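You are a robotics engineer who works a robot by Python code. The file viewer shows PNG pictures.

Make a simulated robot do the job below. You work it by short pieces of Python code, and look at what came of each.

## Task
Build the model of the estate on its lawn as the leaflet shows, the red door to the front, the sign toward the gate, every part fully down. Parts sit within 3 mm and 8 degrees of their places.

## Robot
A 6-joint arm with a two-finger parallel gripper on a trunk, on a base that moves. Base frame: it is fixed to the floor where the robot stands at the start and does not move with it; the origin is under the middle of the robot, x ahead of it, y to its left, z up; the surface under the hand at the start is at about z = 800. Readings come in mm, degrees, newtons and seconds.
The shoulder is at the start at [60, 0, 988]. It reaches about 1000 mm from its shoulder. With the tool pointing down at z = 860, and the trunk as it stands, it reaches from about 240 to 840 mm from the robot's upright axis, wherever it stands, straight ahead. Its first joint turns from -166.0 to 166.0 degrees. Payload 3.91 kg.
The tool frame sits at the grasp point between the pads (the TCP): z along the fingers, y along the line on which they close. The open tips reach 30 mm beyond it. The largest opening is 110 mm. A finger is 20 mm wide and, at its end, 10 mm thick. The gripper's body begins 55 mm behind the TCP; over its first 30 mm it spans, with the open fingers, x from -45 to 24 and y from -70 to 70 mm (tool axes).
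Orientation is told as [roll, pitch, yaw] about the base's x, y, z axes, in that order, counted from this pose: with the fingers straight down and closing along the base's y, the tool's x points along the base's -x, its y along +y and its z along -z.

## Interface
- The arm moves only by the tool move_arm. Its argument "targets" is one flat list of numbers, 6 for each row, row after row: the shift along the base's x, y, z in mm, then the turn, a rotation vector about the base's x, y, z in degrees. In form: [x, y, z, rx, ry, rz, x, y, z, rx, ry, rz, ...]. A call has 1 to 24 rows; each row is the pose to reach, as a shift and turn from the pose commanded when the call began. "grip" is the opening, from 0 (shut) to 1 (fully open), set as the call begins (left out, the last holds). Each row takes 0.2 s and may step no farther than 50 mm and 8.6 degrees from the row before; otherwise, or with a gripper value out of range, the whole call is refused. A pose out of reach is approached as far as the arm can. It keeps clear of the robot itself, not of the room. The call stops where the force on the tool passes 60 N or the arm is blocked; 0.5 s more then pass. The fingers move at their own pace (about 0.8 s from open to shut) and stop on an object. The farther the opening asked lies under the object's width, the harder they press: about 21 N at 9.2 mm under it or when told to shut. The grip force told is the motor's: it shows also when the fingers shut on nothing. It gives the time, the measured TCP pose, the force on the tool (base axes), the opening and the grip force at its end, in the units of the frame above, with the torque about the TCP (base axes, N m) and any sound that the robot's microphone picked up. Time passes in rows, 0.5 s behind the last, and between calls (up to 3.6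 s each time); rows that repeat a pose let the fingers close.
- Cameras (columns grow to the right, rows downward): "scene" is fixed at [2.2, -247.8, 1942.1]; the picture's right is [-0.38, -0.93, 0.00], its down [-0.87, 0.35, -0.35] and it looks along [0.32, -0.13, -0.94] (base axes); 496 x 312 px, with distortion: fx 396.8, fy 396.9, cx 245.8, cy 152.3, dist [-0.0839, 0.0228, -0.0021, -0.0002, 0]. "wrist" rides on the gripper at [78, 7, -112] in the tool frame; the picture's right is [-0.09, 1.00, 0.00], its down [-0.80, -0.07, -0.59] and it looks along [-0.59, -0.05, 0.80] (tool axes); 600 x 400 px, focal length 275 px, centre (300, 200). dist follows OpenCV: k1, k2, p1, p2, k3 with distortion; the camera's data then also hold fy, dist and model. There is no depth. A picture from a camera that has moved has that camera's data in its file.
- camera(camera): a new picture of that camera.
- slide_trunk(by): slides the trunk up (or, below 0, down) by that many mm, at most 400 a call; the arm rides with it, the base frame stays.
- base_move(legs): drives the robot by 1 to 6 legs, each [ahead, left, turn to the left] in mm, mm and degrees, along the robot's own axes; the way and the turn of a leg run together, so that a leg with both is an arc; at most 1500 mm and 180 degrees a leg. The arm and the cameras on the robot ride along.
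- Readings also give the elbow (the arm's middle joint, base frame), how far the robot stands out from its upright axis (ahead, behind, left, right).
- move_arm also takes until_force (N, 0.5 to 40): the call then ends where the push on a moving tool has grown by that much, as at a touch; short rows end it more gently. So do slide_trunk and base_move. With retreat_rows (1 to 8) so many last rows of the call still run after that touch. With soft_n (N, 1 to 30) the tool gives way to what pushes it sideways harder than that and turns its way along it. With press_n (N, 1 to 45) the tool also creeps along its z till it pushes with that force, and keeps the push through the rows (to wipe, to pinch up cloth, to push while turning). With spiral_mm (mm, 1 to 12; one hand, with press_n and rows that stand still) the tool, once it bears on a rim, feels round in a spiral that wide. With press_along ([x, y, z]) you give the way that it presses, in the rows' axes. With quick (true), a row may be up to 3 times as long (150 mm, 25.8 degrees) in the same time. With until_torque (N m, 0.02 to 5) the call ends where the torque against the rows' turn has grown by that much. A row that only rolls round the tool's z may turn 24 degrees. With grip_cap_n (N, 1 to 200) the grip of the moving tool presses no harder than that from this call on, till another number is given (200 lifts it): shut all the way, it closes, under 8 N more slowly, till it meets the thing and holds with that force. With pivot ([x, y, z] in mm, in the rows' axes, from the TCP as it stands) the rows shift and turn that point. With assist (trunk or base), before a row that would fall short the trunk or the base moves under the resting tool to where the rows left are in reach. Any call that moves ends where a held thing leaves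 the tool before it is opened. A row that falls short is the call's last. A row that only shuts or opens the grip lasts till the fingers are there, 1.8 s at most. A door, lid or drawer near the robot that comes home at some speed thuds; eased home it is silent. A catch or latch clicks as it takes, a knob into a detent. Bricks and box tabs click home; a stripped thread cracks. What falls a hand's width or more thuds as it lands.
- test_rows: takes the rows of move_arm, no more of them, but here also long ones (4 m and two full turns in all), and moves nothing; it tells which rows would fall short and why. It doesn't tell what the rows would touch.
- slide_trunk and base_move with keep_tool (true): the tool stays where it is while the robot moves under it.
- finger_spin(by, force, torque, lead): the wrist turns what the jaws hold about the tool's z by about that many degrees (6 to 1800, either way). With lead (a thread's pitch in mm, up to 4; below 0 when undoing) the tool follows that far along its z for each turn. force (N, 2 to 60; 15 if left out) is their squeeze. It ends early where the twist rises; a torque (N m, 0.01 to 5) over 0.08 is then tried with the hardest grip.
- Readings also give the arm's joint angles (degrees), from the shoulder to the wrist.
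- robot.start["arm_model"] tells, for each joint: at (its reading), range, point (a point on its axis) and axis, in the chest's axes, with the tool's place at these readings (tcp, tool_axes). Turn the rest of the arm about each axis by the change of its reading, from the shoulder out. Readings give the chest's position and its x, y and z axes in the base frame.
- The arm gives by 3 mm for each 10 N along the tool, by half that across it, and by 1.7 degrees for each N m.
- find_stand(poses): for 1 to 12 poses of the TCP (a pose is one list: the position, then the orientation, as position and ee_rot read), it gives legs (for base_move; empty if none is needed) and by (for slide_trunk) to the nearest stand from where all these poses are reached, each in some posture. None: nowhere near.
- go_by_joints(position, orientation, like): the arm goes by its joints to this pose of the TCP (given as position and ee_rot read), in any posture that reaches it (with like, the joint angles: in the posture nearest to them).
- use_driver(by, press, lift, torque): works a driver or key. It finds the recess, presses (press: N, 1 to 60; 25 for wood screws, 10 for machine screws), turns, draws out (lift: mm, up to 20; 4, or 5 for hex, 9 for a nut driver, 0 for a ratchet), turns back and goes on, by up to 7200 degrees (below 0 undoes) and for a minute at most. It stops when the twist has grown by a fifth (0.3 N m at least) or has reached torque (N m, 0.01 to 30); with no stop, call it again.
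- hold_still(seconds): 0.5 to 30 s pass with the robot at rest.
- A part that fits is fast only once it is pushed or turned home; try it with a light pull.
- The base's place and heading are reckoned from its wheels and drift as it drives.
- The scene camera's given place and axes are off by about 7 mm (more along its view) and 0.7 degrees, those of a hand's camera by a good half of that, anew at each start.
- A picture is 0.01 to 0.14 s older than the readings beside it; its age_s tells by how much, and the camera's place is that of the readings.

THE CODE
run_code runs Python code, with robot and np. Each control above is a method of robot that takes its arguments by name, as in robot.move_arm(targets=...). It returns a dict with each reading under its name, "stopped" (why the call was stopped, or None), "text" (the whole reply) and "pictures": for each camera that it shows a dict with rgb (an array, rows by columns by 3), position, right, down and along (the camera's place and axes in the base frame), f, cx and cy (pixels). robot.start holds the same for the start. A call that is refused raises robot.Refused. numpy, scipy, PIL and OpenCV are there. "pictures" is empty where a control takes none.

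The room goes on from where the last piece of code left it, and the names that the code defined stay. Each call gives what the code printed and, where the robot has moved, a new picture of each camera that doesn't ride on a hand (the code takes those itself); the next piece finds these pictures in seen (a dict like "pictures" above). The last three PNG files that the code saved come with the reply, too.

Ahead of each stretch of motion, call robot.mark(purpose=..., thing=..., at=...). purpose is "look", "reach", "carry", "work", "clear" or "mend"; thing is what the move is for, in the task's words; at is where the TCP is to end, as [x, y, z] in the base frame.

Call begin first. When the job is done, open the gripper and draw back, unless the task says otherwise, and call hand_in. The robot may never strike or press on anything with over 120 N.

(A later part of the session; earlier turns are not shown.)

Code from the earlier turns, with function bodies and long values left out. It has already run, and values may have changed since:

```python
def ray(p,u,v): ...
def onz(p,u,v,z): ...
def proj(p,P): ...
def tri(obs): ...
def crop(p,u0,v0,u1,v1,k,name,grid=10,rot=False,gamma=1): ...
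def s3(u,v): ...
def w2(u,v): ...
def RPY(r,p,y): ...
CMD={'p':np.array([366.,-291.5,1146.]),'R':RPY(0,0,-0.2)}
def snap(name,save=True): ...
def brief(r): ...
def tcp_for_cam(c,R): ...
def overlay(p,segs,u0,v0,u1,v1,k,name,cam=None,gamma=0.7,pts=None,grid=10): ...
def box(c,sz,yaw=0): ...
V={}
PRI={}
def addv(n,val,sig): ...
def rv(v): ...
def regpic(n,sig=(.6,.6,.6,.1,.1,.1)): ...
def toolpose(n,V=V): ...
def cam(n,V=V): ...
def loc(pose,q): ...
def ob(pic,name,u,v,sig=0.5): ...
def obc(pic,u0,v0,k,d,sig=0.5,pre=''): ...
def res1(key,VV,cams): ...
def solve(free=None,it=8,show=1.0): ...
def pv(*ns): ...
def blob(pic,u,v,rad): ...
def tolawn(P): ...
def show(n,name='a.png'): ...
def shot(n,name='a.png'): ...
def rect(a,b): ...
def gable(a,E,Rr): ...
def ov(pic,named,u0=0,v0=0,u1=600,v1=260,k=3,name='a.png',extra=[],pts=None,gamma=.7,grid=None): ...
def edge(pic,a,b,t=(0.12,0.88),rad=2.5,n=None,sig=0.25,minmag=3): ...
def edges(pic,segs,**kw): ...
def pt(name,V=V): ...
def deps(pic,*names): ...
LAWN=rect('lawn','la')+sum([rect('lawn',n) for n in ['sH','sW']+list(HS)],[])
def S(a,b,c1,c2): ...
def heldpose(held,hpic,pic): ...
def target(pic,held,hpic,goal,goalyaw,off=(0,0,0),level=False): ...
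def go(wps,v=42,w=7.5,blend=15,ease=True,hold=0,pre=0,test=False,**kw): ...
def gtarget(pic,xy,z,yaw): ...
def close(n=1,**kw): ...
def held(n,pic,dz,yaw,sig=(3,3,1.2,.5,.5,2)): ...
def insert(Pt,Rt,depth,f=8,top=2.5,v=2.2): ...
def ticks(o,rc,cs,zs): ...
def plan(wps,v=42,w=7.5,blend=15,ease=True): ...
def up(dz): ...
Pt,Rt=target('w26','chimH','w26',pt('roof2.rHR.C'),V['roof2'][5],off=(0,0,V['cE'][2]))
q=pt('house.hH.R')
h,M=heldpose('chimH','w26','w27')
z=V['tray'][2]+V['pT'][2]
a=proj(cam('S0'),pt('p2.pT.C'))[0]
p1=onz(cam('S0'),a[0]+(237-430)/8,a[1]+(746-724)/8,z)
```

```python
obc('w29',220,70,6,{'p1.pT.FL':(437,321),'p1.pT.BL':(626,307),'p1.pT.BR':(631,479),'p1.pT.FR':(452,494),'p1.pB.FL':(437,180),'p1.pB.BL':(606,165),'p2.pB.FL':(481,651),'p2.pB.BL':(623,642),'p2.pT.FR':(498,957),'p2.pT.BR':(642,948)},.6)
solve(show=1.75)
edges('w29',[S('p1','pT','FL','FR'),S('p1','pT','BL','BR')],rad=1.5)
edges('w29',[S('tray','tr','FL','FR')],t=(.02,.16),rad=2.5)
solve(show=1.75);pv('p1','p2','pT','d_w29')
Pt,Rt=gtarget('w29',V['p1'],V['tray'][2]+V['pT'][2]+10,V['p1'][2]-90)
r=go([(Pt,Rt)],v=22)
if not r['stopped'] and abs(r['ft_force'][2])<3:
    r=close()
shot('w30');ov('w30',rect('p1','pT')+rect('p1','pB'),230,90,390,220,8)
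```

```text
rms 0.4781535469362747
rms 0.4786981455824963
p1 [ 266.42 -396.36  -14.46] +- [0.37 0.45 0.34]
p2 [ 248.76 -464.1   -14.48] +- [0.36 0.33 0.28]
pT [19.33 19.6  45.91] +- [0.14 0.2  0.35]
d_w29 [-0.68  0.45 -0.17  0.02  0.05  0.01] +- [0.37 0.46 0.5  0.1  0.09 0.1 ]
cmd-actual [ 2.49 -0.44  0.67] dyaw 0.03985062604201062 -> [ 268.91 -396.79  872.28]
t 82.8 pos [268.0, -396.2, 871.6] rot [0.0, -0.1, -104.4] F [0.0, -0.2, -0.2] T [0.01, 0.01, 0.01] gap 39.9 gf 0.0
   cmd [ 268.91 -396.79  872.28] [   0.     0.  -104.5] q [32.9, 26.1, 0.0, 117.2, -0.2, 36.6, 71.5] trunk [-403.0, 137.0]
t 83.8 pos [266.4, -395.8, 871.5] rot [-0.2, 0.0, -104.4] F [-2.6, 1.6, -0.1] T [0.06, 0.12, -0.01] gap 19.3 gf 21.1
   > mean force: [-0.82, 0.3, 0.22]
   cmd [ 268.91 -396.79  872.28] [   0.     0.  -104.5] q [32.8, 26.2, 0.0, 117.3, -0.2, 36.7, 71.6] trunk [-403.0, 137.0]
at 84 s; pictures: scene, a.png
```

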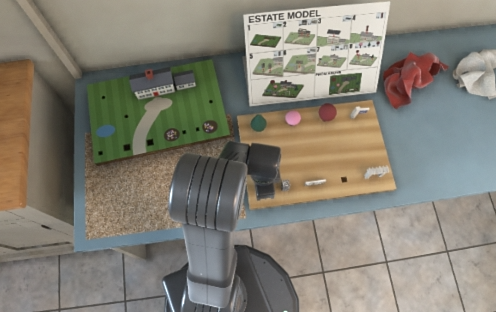

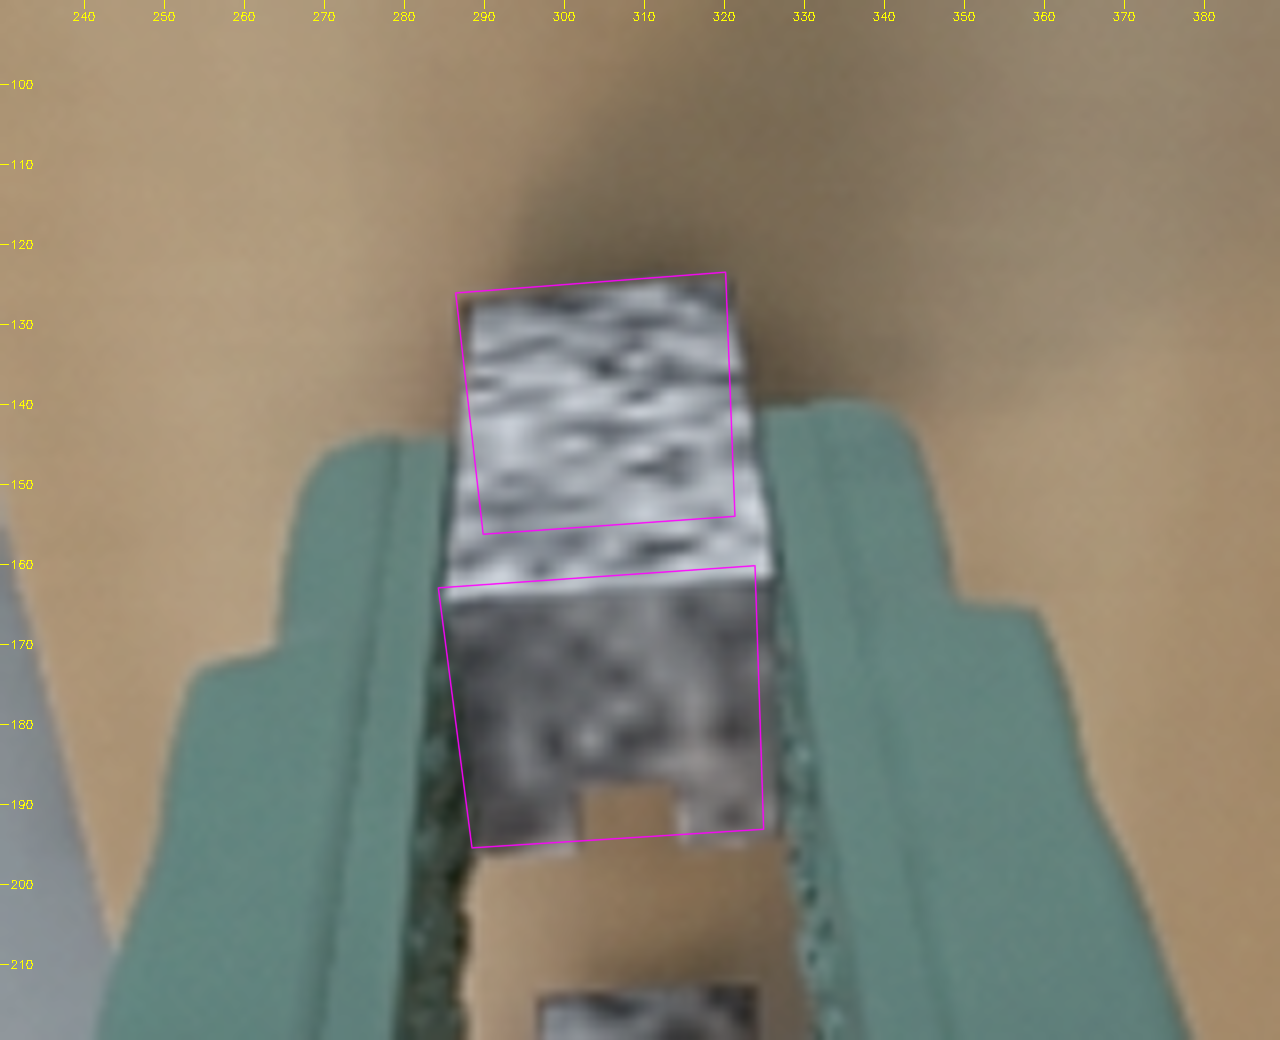

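```python
c=pt('lawn.sPL.C');print(c)
robot.mark(purpose='carry',thing='the first gate pillar',at=[float(c[0]),float(c[1]),879])
r=go([(up(24)+[-1,0,0],None,12),(up(65)+[6,8,0],None),([c[0]-6,c[1]-8,945],(0,0,-99)),([c[0]+.5,c[1]+.5,905],None,25)],blend=14,v=45)
shot('w31');ov('w31',LAWN[:4]+LAWN[12:]);ov('w31',[],250,90,370,205,9,'b.png',gamma=.6)
```

```text
[542.3  -68.45 825.01]
t 88.0 pos [544.0, -68.8, 904.1] rot [-0.2, -0.2, -99.1] F [-0.3, -0.5, -0.9] T [0.03, -0.01, 0.01] gap 19.3 gf 20.5
   cmd [542.8  -67.95 905.  ] [  0.   0. -99.] q [-18.4, 40.1, 0.0, 83.1, -0.2, 56.9, 117.5] trunk [-403.0, 137.0]
at 88 s; pictures: scene, a.png, b.png
```

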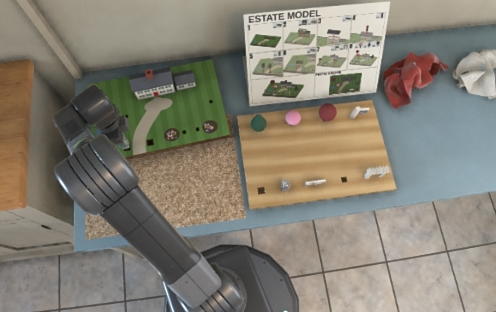

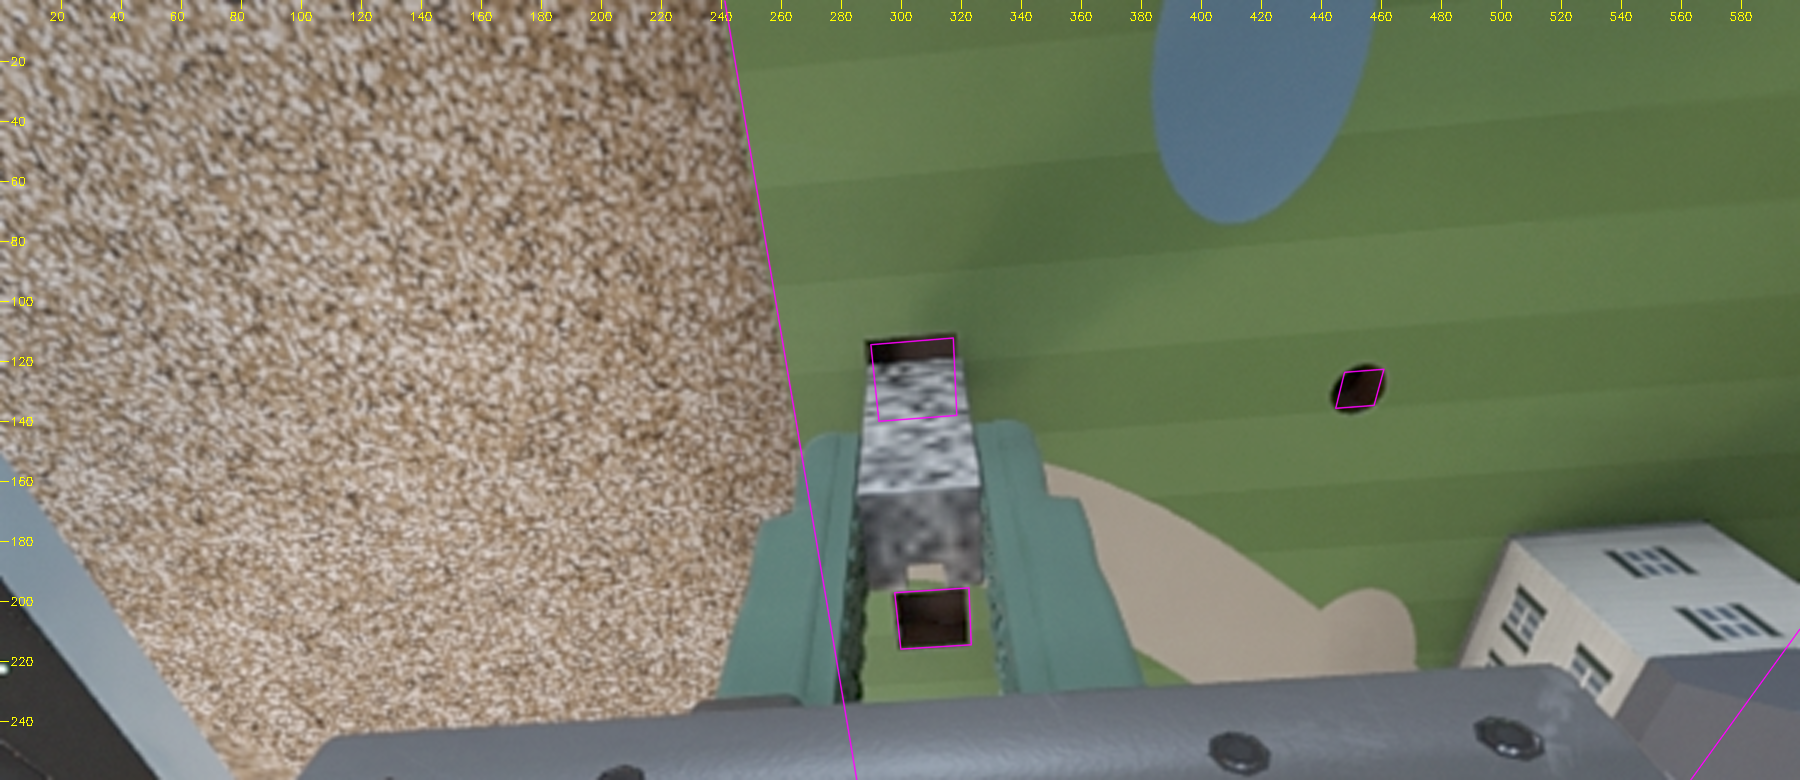

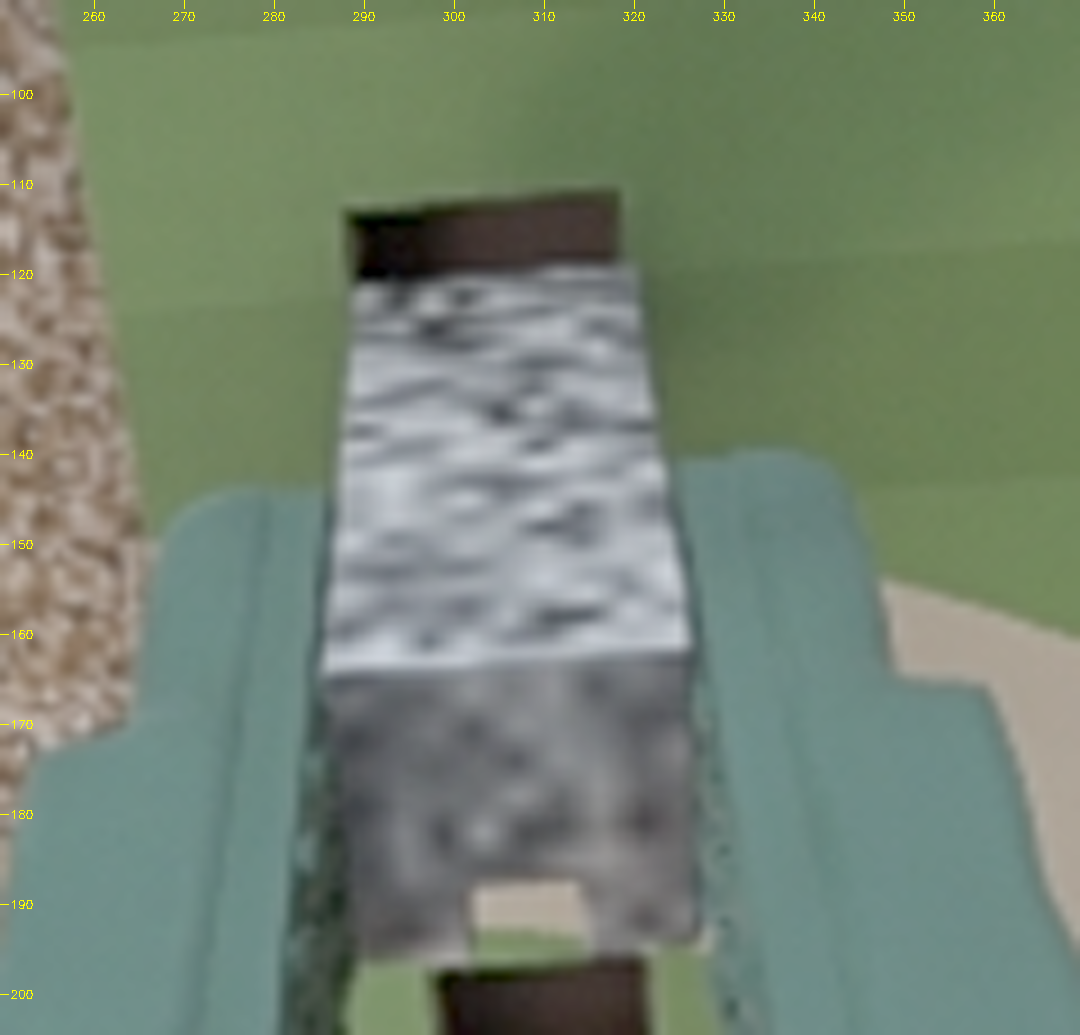

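```python
held('p1H','w31',toolpose('w30')[0][2]-V['tray'][2],-9,sig=(3,3,.7,.4,.4,.7))
addv('pE',[19.8,19.8,-12],[.2,.2,1.5]);PRI['pT']=(np.array([19.8,19.8,46]),np.array([.15,.15,2]))
PRI['sPL']=(np.array([20.9,20.8,0,-110,106]),np.array([.15,.15,1e-6,5,5]));V['sPL'][:2]=20.8
obc('w31',250,90,9,{'p1H.pE.FL':(353,283),'p1H.pE.BL':(636,260),'p1H.pT.FL':(321,675),'p1H.pT.BL':(693,649),'p1H.pT.FR':(353,965),'p1H.pT.BR':(702,946)},.5)
def circ(pic,name,r=5.3,rad=2,ang=(0,360),n=12):
    # round hole: short chords as edges
    pass
for k in range(2):
    edges('w31',[S('lawn','sPR','FL','FR'),S('lawn','sPR','FR','BR'),S('lawn','sPR','BL','BR'),S('lawn','sPL','FL','BL')],t=(.2,.8),rad=2)
    edges('w31',[S('lawn','sPL','FL','FR'),S('lawn','sPL','BL','BR')],t=(.06,.2),rad=2,n=1)
    if k: edges('w31',[S('p1H','pE','FL','BL'),S('p1H','pT','FL','BL'),('p1H.pE.FL','p1H.pT.FL'),('p1H.pE.BL','p1H.pT.BL')],rad=1.5)
    u,v=blob('w31',452.5,129,12);ob('w31','lawn.sPink.C',u,v,.3)
    solve(show=1.75)
pv('p1H','pE','pT','sPL','sPR','sPink','d_w31')
Pt,Rt=target('w31','p1H','w31',pt('lawn.sPL.C'),V['lawn'][3],off=(0,0,V['pE'][2]))
```

```text
rms 0.4962422775624092
rms 0.49301158846420495
p1H [543.07 -68.87 848.95   0.06   0.01  -9.1 ] +- [0.35 0.54 0.59 0.31 0.21 0.4 ]
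pE [ 19.91  19.79 -10.93] +- [0.17 0.2  0.9 ]
pT [19.65 19.7  45.92] +- [0.1  0.11 0.33]
sPL [  21.     20.81    0.   -110.15  106.39] +- [0.13 0.15 0.   0.3  0.49]
sPR [  20.8    20.75    0.   -109.88   34.49] +- [0.08 0.07 0.   0.22 0.46]
sPink [ 9.    9.    0.   -4.97 95.65] +- [3.   3.   0.   0.33 0.47]
d_w31 [ 0.32 -0.19 -0.32 -0.02 -0.01  0.02] +- [0.33 0.38 0.41 0.09 0.09 0.09]
goal - part [ -0.8    0.59 -13.35] dyaw 0.09392893142238279 part rpy [ 0.06  0.02 -9.1 ]
target [542.   -67.36 891.65] [  0.     0.   -98.91]
at 88 s; pictures: none, as the robot has not moved
```

```python
def insert(Pt,Rt,depth,f=8,top=3,v=2.4):
    r=go([(Pt+[0,0,top],Rt,4.5),(Pt+[0,0,-depth-4.5],None,v)],v=v,blend=0,until_force=f)
    print('sank',Pt[2]-CMD['p'][2]);return r
r=insert(Pt,Rt,18)
shot('w32');ov('w32',LAWN[12:],250,100,370,235,8,'b.png',gamma=.6)
ov('w18',[],35,45,100,95,14,'c.png',gamma=.4,pts=[pt('lawn.sPR.BR')-[0,0,d] for d in (12,14,16,18)])
```

```text
t 91.0 pos [542.7, -66.9, 879.9] rot [0.1, -0.1, -99.2] F [1.0, -0.7, 0.7] T [-0.03, -0.01, -0.01] gap 19.3 gf 21.3
   > stopped in row 13: the force on the tool changed by as much as was asked; the commanded pose now lies on the row's line, as far along as the tool got
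   cmd [542.   -67.36 879.1 ] [  0.     0.   -98.91] q [-18.6, 42.1, 0.0, 84.4, -0.3, 53.5, 117.7] trunk [-403.0, 137.0]
sank 12.55765582890217
at 91 s; pictures: scene, a.png, b.png, c.png
```

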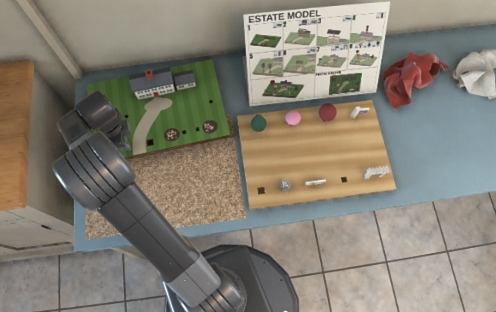

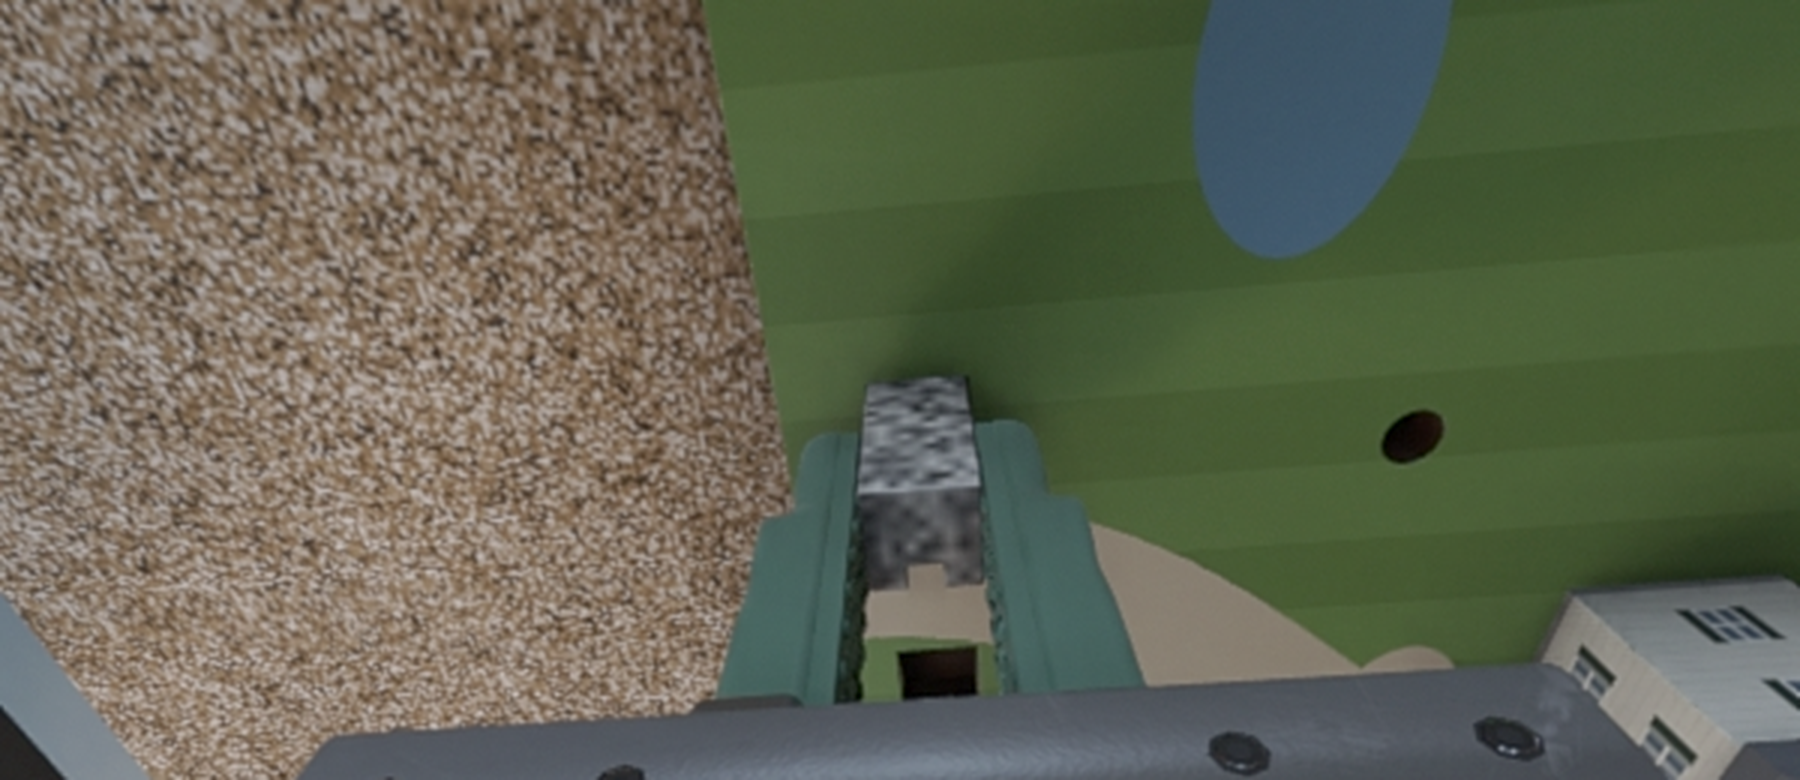

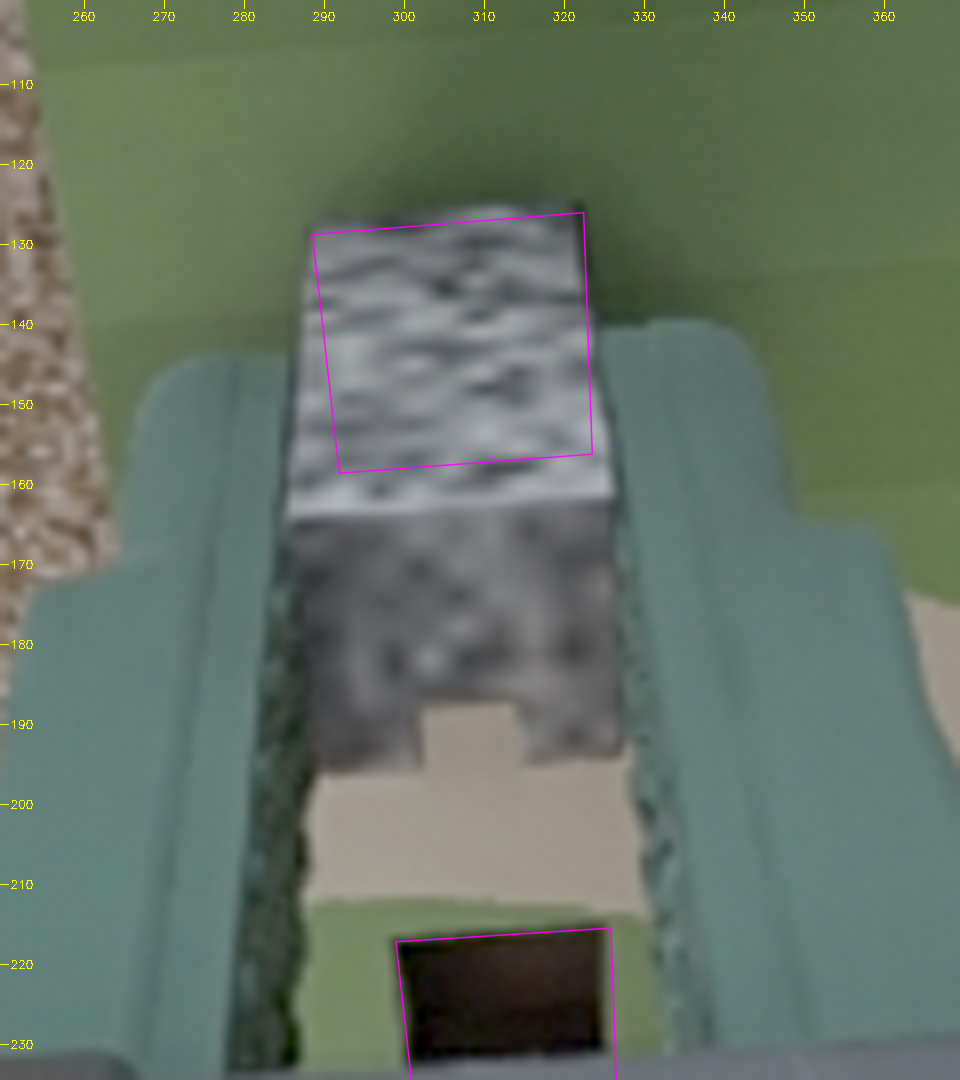

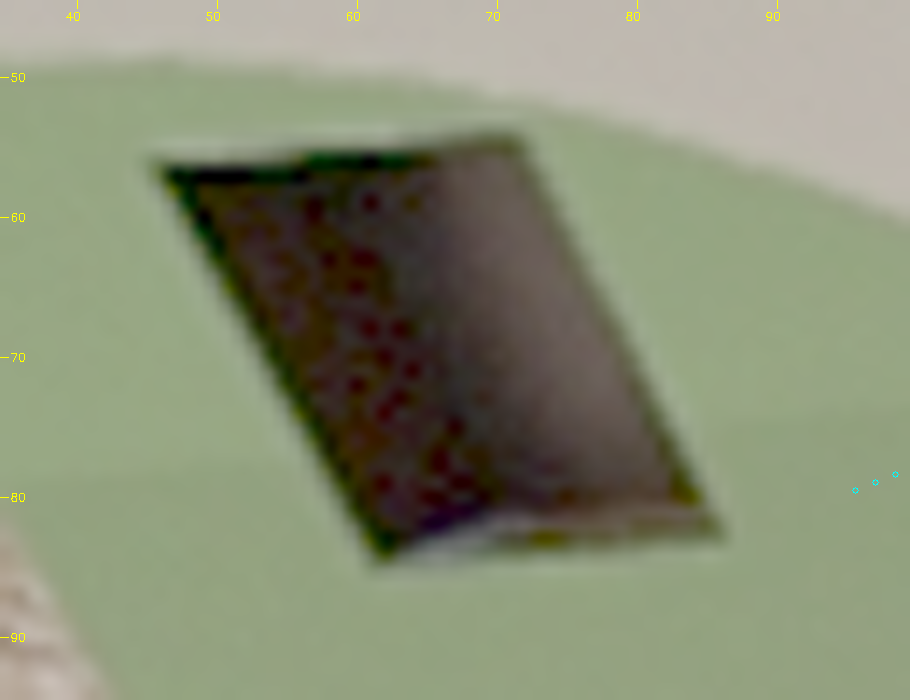

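```python
robot.mark(purpose='clear',thing='the first gate pillar',at=[542,-67,925])
r=go([(up(46),None)],grip=40/110,pre=1,v=30)
shot('w33','b.png')
c=V['p2']
robot.mark(purpose='reach',thing='the second gate pillar',at=[249,-464,872])
r=go([([c[0]+14,c[1]+18,940],(0,0,-104.5)),([c[0]+1,c[1],910],None,25)],blend=14,v=45)
shot('w34');ov('w34',rect('p2','pT')+rect('p2','pB'),220,70,400,250,6,'c.png')
```

```text
t 92.9 pos [540.9, -67.4, 925.7] rot [0.0, -0.1, -99.2] F [-0.2, 0.0, 0.0] T [-0.01, 0.0, -0.01] gap 40.7 gf 0.0
   cmd [542.   -67.36 925.1 ] [  0.     0.   -98.91] q [-18.6, 38.1, 0.0, 82.4, -0.3, 59.5, 117.7] trunk [-403.0, 137.0]
t 96.6 pos [248.6, -465.4, 911.2] rot [0.0, -0.1, -104.2] F [0.2, 0.2, 0.2] T [-0.02, -0.01, 0.01] gap 40.7 gf 0.0
   cmd [ 249.64 -464.16  910.  ] [   0.     0.  -104.5] q [43.7, 24.5, 0.0, 109.1, -0.2, 46.3, 60.4] trunk [-403.0, 137.0]
at 97 s; pictures: scene, b.png, a.png, c.png
```

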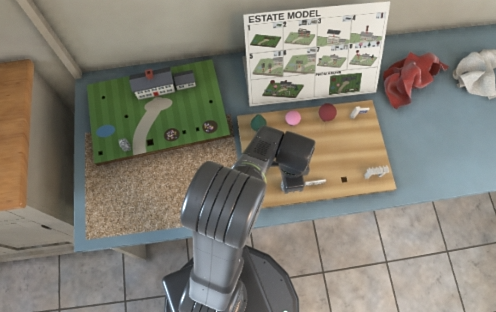

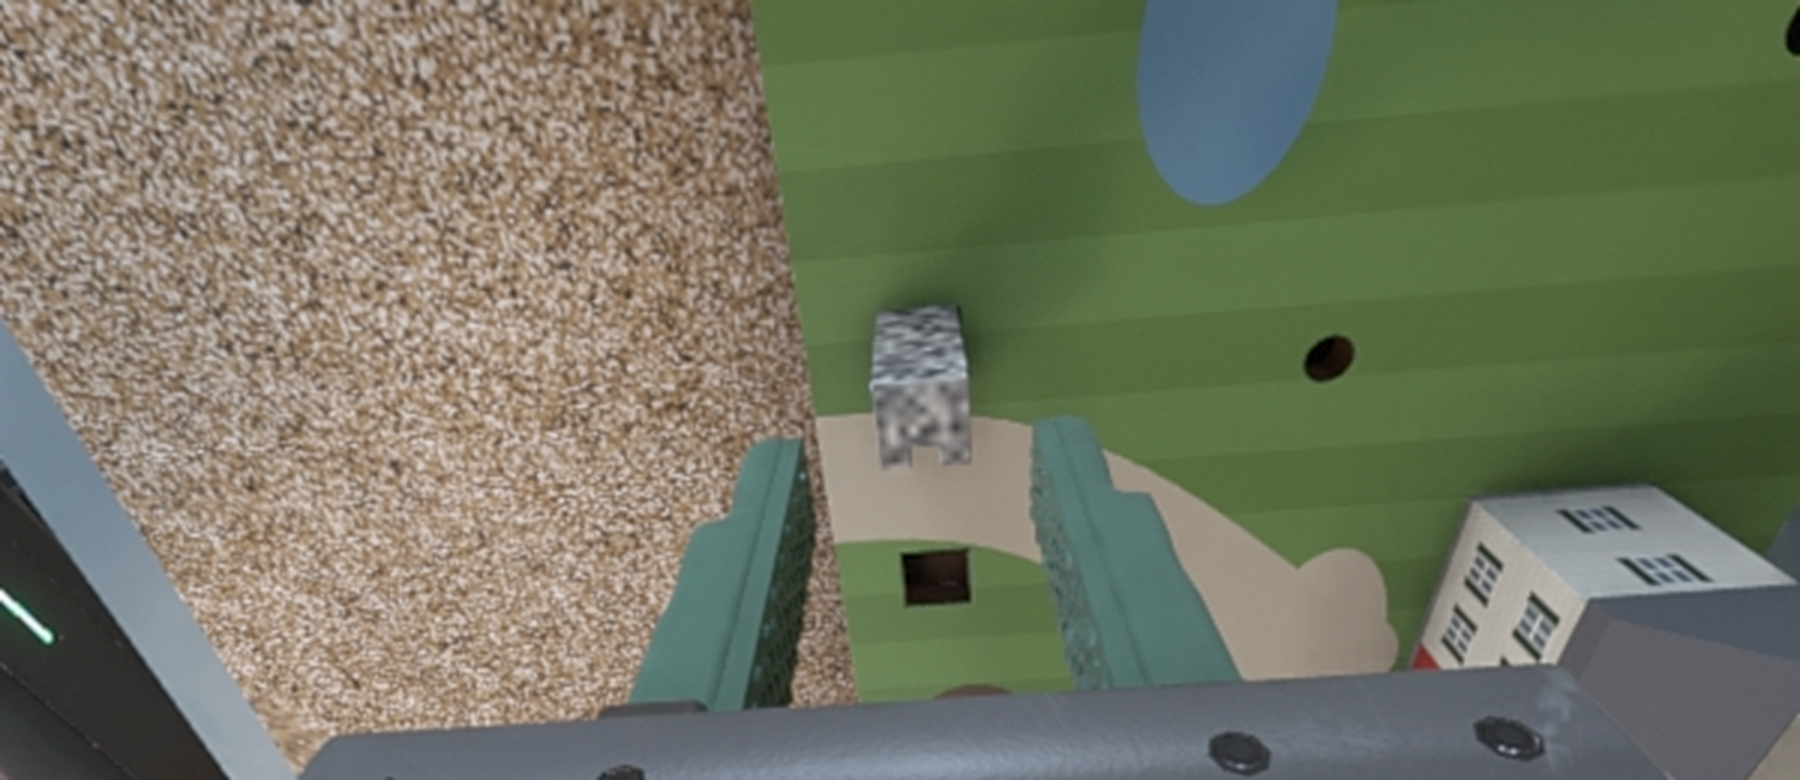

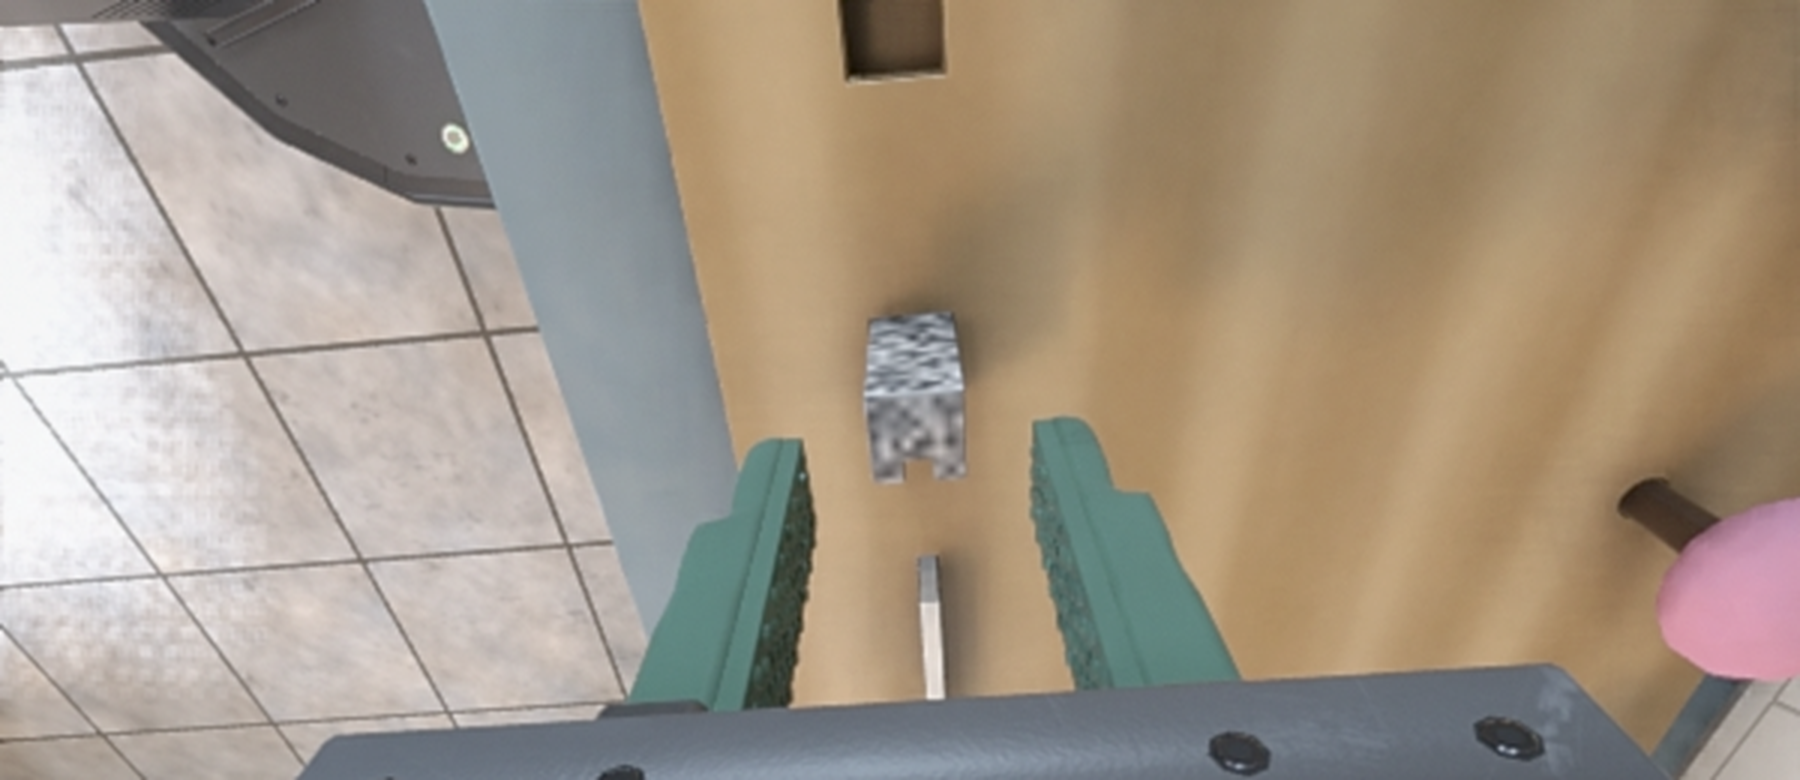

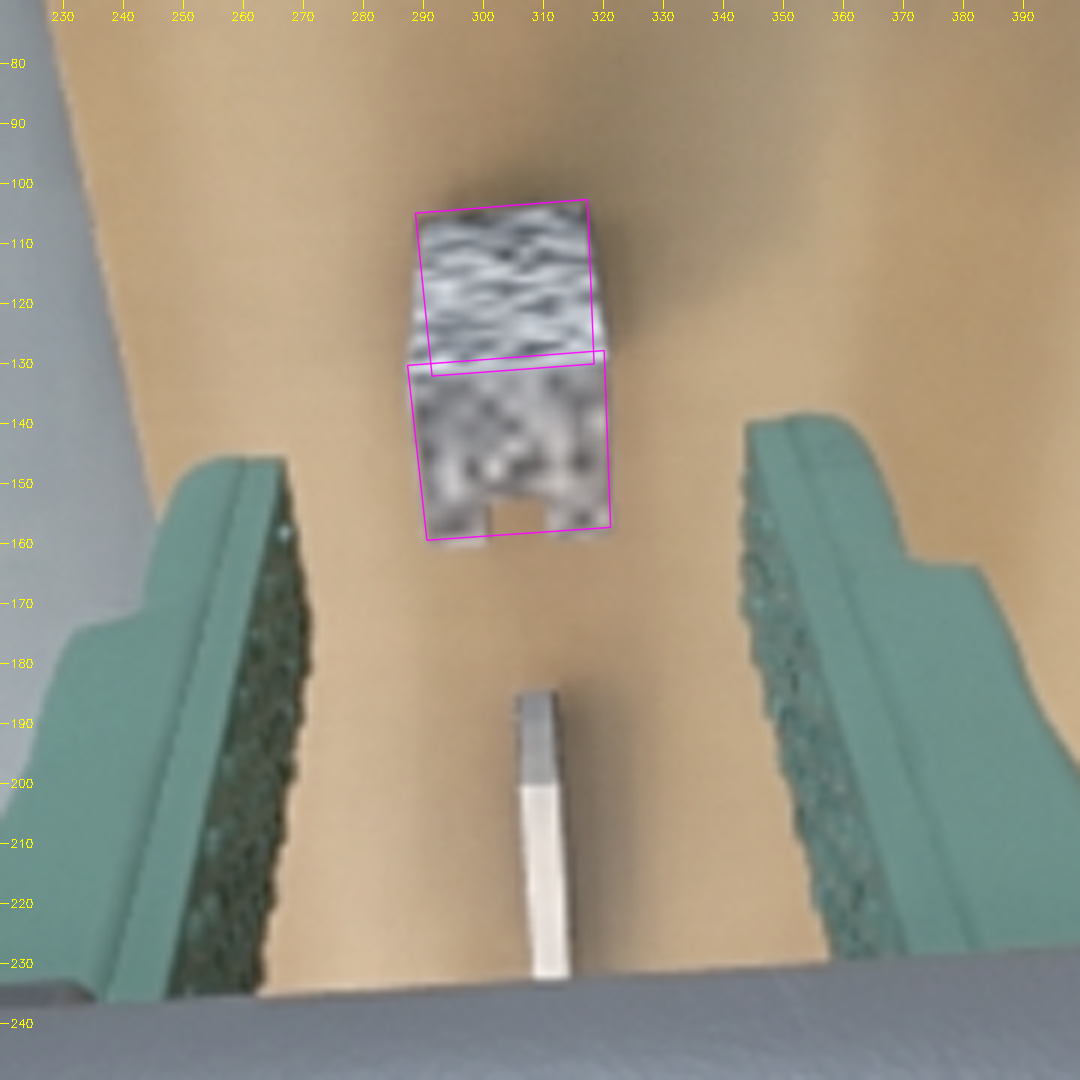

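```python
obc('w34',220,70,6,{'p2.pT.FL':(410,374),'p2.pT.BL':(606,358),'p2.pT.BR':(613,535),'p2.pT.FR':(428,549)},.6)
edges('w34',[S('p2','pT','FL','FR'),S('p2','pT','BL','BR')],rad=1.5)
edges('w34',[S('tray','tr','FL','FR')],t=(.1,.3),rad=2.5)
solve(show=1.75);pv('p2','d_w34')
Pt,Rt=gtarget('w34',V['p2'],V['tray'][2]+V['pT'][2]+10,V['p2'][2]-90)
r=go([(Pt,Rt)],v=22)
assert not r['stopped'] and abs(r['ft_force'][2])<3
r=close()
shot('w35');ov('w35',rect('p2','pT')+rect('p2','pB'),230,90,390,220,8,'c.png')
assert 18<r['finger_gap']<21
c=pt('lawn.sPR.C');print(c)
robot.mark(purpose='carry',thing='the second gate pillar',at=[float(c[0]),float(c[1]),879])
r=go([(up(24),None,12),(up(62)+[8,9,0],(0,0,-98))],blend=10,v=35)
r=go([([c[0]-10,c[1]-12,945],(0,0,66)),([c[0],c[1],905],(0,0,81),25)],blend=20,v=45,w=8.1)
shot('w36');ov('w36',LAWN[:4]+LAWN[12:]);ov('w36',[],250,90,370,240,8,'b.png',gamma=.6)
```

```text
rms 0.49600709024843226
p2 [ 248.65 -464.29  -14.37] +- [0.3  0.31 0.26]
d_w34 [ 0.02  0.6  -0.26  0.02 -0.01  0.  ] +- [0.3  0.35 0.49 0.1  0.09 0.09]
cmd-actual [ 0.42 -0.42  0.31] dyaw 0.16179151995255836 -> [ 249.07 -464.71  871.55]
t 97.7 pos [248.4, -464.9, 871.2] rot [0.0, -0.1, -104.2] F [1.1, -0.3, -0.2] T [-0.03, -0.02, 0.03] gap 40.7 gf 0.1
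   cmd [ 249.07 -464.71  871.55] [   0.      0.   -104.53] q [43.9, 29.5, 0.0, 111.0, -0.2, 39.5, 60.3] trunk [-403.0, 137.0]
t 98.7 pos [247.7, -464.5, 870.4] rot [-0.1, 0.0, -104.6] F [1.0, -0.5, 0.0] T [-0.01, 0.0, 0.01] gap 19.6 gf 21.3
   > mean force: [0.32, -0.02, 0.28]
   cmd [ 249.07 -464.71  871.55] [   0.      0.   -104.53] q [43.9, 29.5, 0.0, 111.0, -0.1, 39.5, 60.6] trunk [-403.0, 137.0]
[ 531.24 -139.34  824.61]
t 100.1 pos [256.3, -457.5, 933.6] rot [-0.1, 0.1, -97.9] F [-0.3, -0.7, -1.0] T [0.0, 0.03, -0.03] gap 19.6 gf 21.2
   cmd [ 257.07 -455.71  933.55] [  0.   0. -98.] q [42.1, 21.5, 0.0, 107.7, 0.0, 50.9, 55.8] trunk [-403.0, 137.0]
t 106.0 pos [528.9, -139.0, 905.4] rot [0.3, 0.0, 80.9] F [0.1, -0.6, -0.6] T [0.01, -0.02, 0.0] gap 19.6 gf 20.7
   cmd [ 531.24 -139.34  905.  ] [ 0.  0. 81.] q [-11.0, 37.7, 0.0, 87.1, 0.1, 55.4, -70.1] trunk [-403.0, 137.0]
at 106 s; pictures: scene, c.png, a.png, b.png
```

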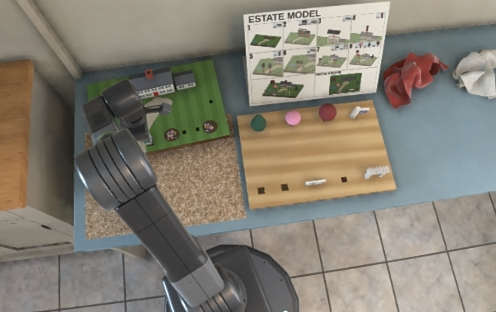

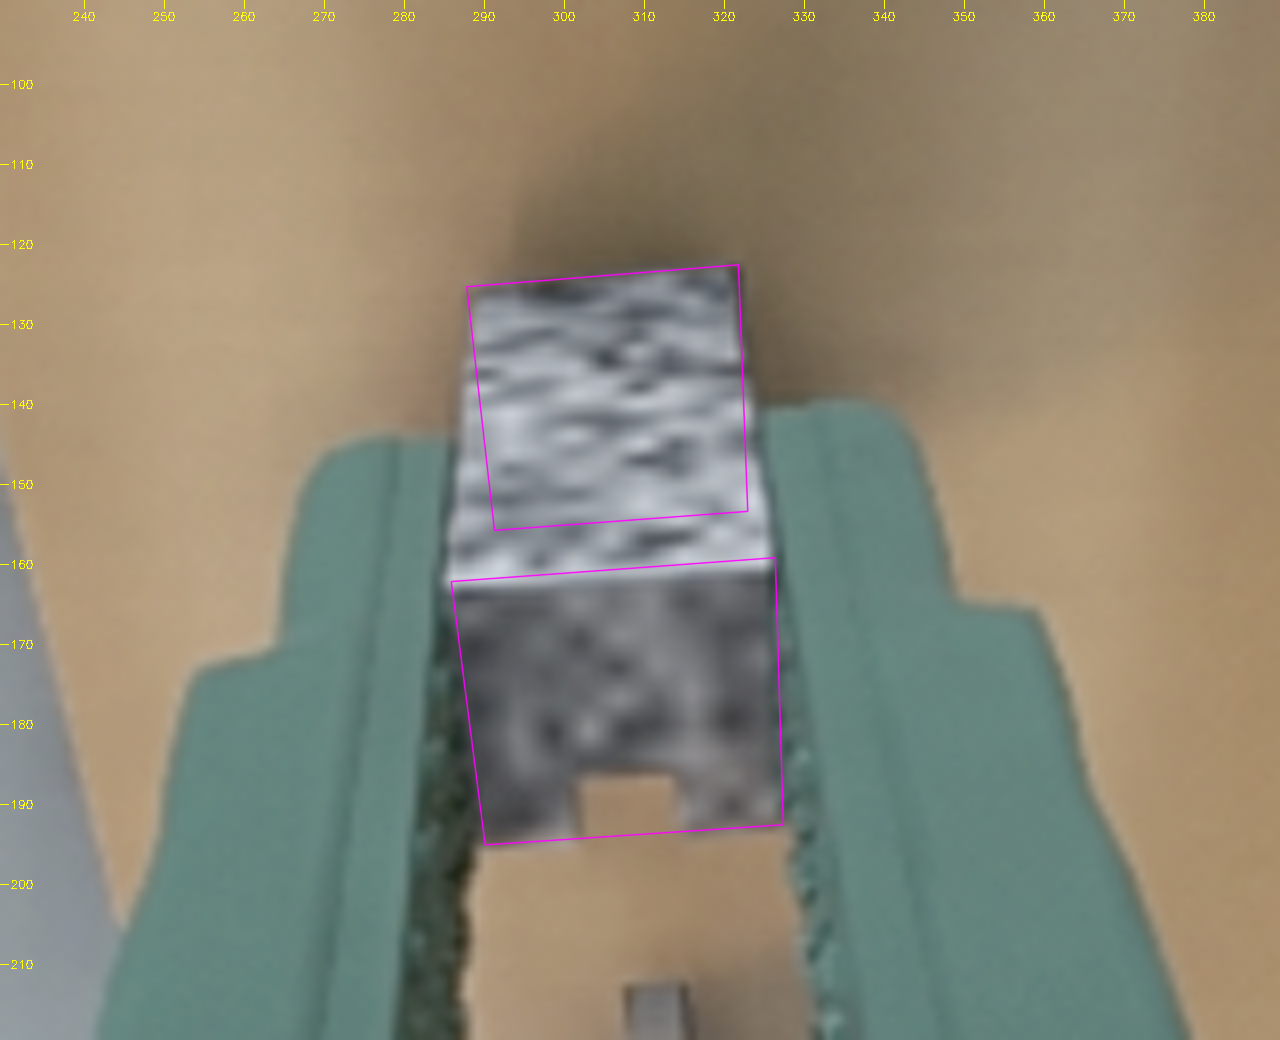

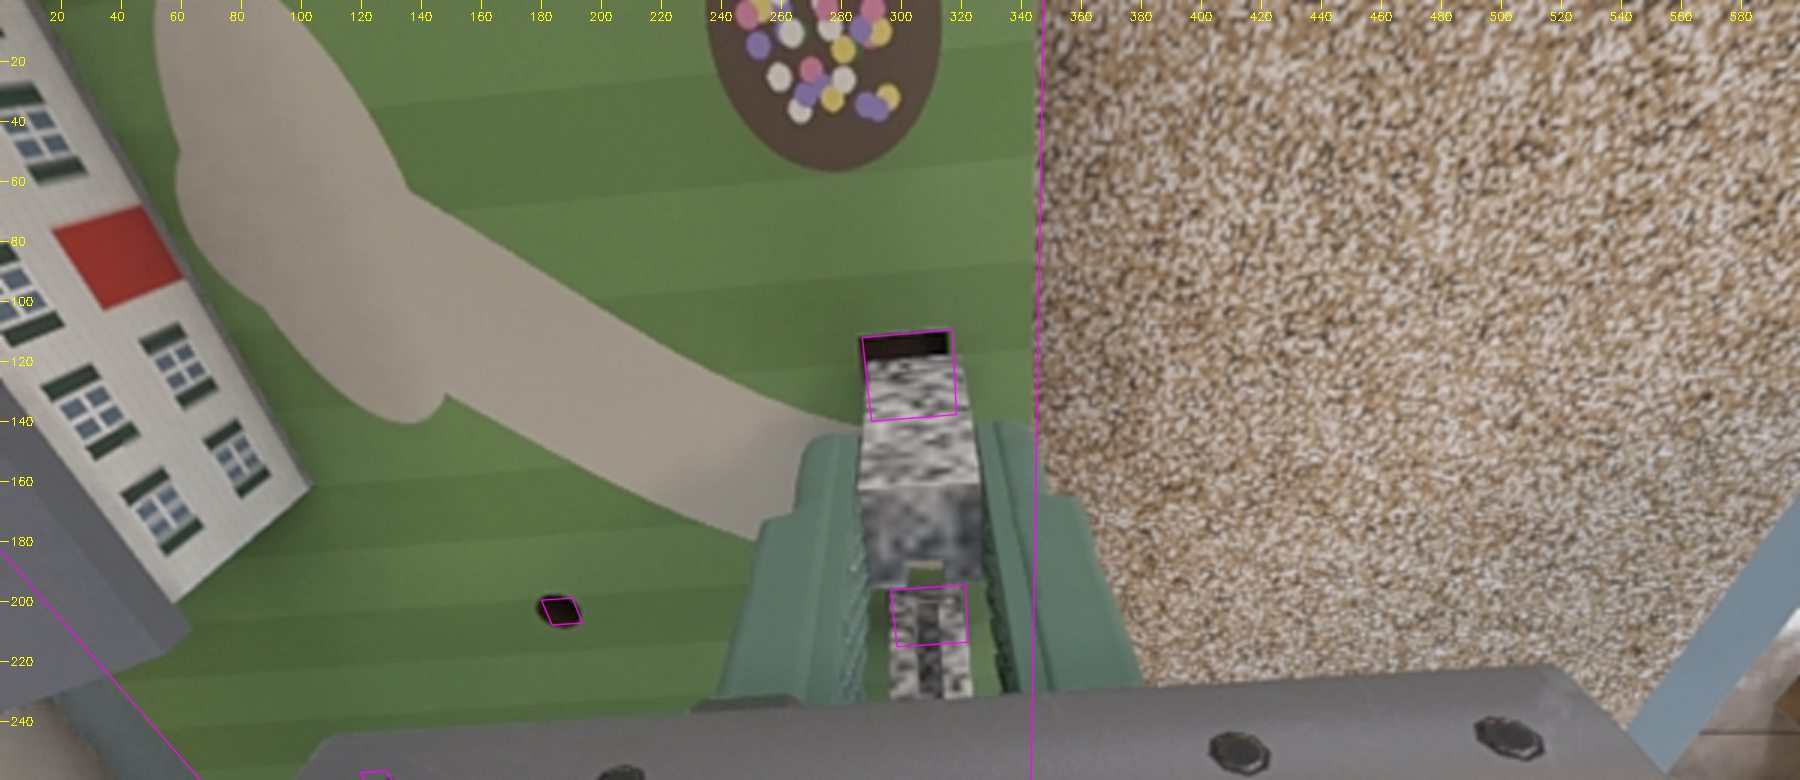

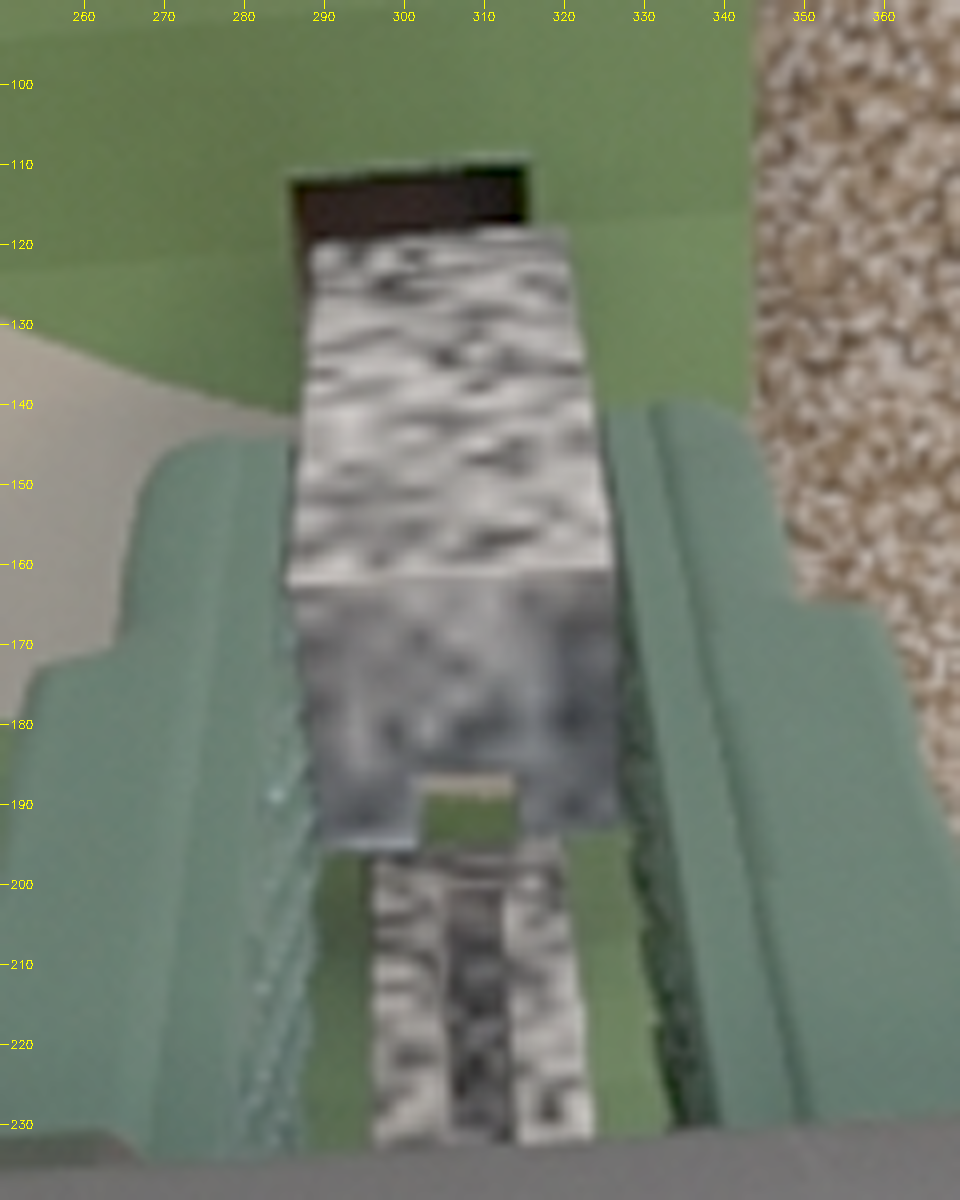

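```python
PRI['d_w36'][1][:3]=1.0
held('p2H','w36',toolpose('w35')[0][2]-V['tray'][2],171,sig=(3,3,.7,.4,.4,.7))
obc('w36',250,90,8,{'p2H.pE.FL':(311,243),'p2H.pE.BL':(567,225),'p2H.pT.FL':(286,587),'p2H.pT.BL':(615,568),'p2H.pT.FR':(317,850),'p2H.pT.BR':(624,828),'lawn.sPR.BR':(289,179),'lawn.sPR.FR':(528,161)},.5)
u,v=blob('w36',185.5,203.3,10);ob('w36','lawn.sPink.C',u,v,.3)
solve(show=1.75)
edges('w36',[S('lawn','sPR','FR','BR')],t=(.2,.8),rad=2)
edges('w36',[S('lawn','sPR','FR','FL'),S('lawn','sPR','BR','BL')],t=(.06,.2),rad=2,n=1)
edges('w36',[S('p2H','pE','FL','BL'),S('p2H','pT','FL','BL'),('p2H.pE.FL','p2H.pT.FL'),('p2H.pE.BL','p2H.pT.BL')],rad=1.5)
solve(show=1.75)
pv('he','lawn','p2H','pE','d_w36')
Pt,Rt=target('w36','p2H','w36',pt('lawn.sPR.C'),V['lawn'][3]+180,off=(0,0,V['pE'][2]))
assert np.linalg.norm((Pt-CMD['p'])[:2])<3.5
r=insert(Pt,Rt,13)
shot('w37');ov('w37',LAWN[12:],250,100,370,235,8,'b.png',gamma=.6)
```

```text
rms 0.4983960171853587
rms 0.4970805750002403
   ('w0', 'roof.rE.BL') [-1.75  0.54]
he [-4.3  -4.64  3.49  0.09  0.04 -0.34] +- [0.3  0.21 0.56 0.05 0.06 0.05]
lawn [ 634.43 -190.63  824.52   -9.01] +- [0.26 0.46 0.6  0.07]
p2H [ 528.94 -138.72  849.65   -0.16    0.3   170.77] +- [0.33 0.48 0.58 0.27 0.21 0.39]
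pE [ 19.98  19.8  -10.88] +- [0.15 0.2  0.77]
d_w36 [-0.91  0.2  -0.07  0.02 -0.02  0.  ] +- [0.36 0.45 0.52 0.1  0.09 0.09]
goal - part [  2.44  -0.62 -14.25] dyaw 0.2274216894289225 part rpy [  0.2   -0.27 170.77]
target [ 533.68 -139.96  890.75] [ 0.    0.   81.23]
t 109.0 pos [530.9, -139.6, 880.6] rot [0.1, 0.2, 81.2] F [-4.0, 0.0, 0.0] T [0.02, 0.19, -0.01] gap 19.6 gf 21.0
   > stopped in row 12: the force on the tool changed by as much as was asked; the commanded pose now lies on the row's line, as far along as the tool got
   cmd [ 533.68 -139.96  879.8 ] [ 0.    0.   81.23] q [-10.9, 40.4, 0.0, 87.7, -0.2, 52.1, -70.4] trunk [-403.0, 137.0]
sank 10.945827408769787
at 109 s; pictures: scene, a.png, b.png
```

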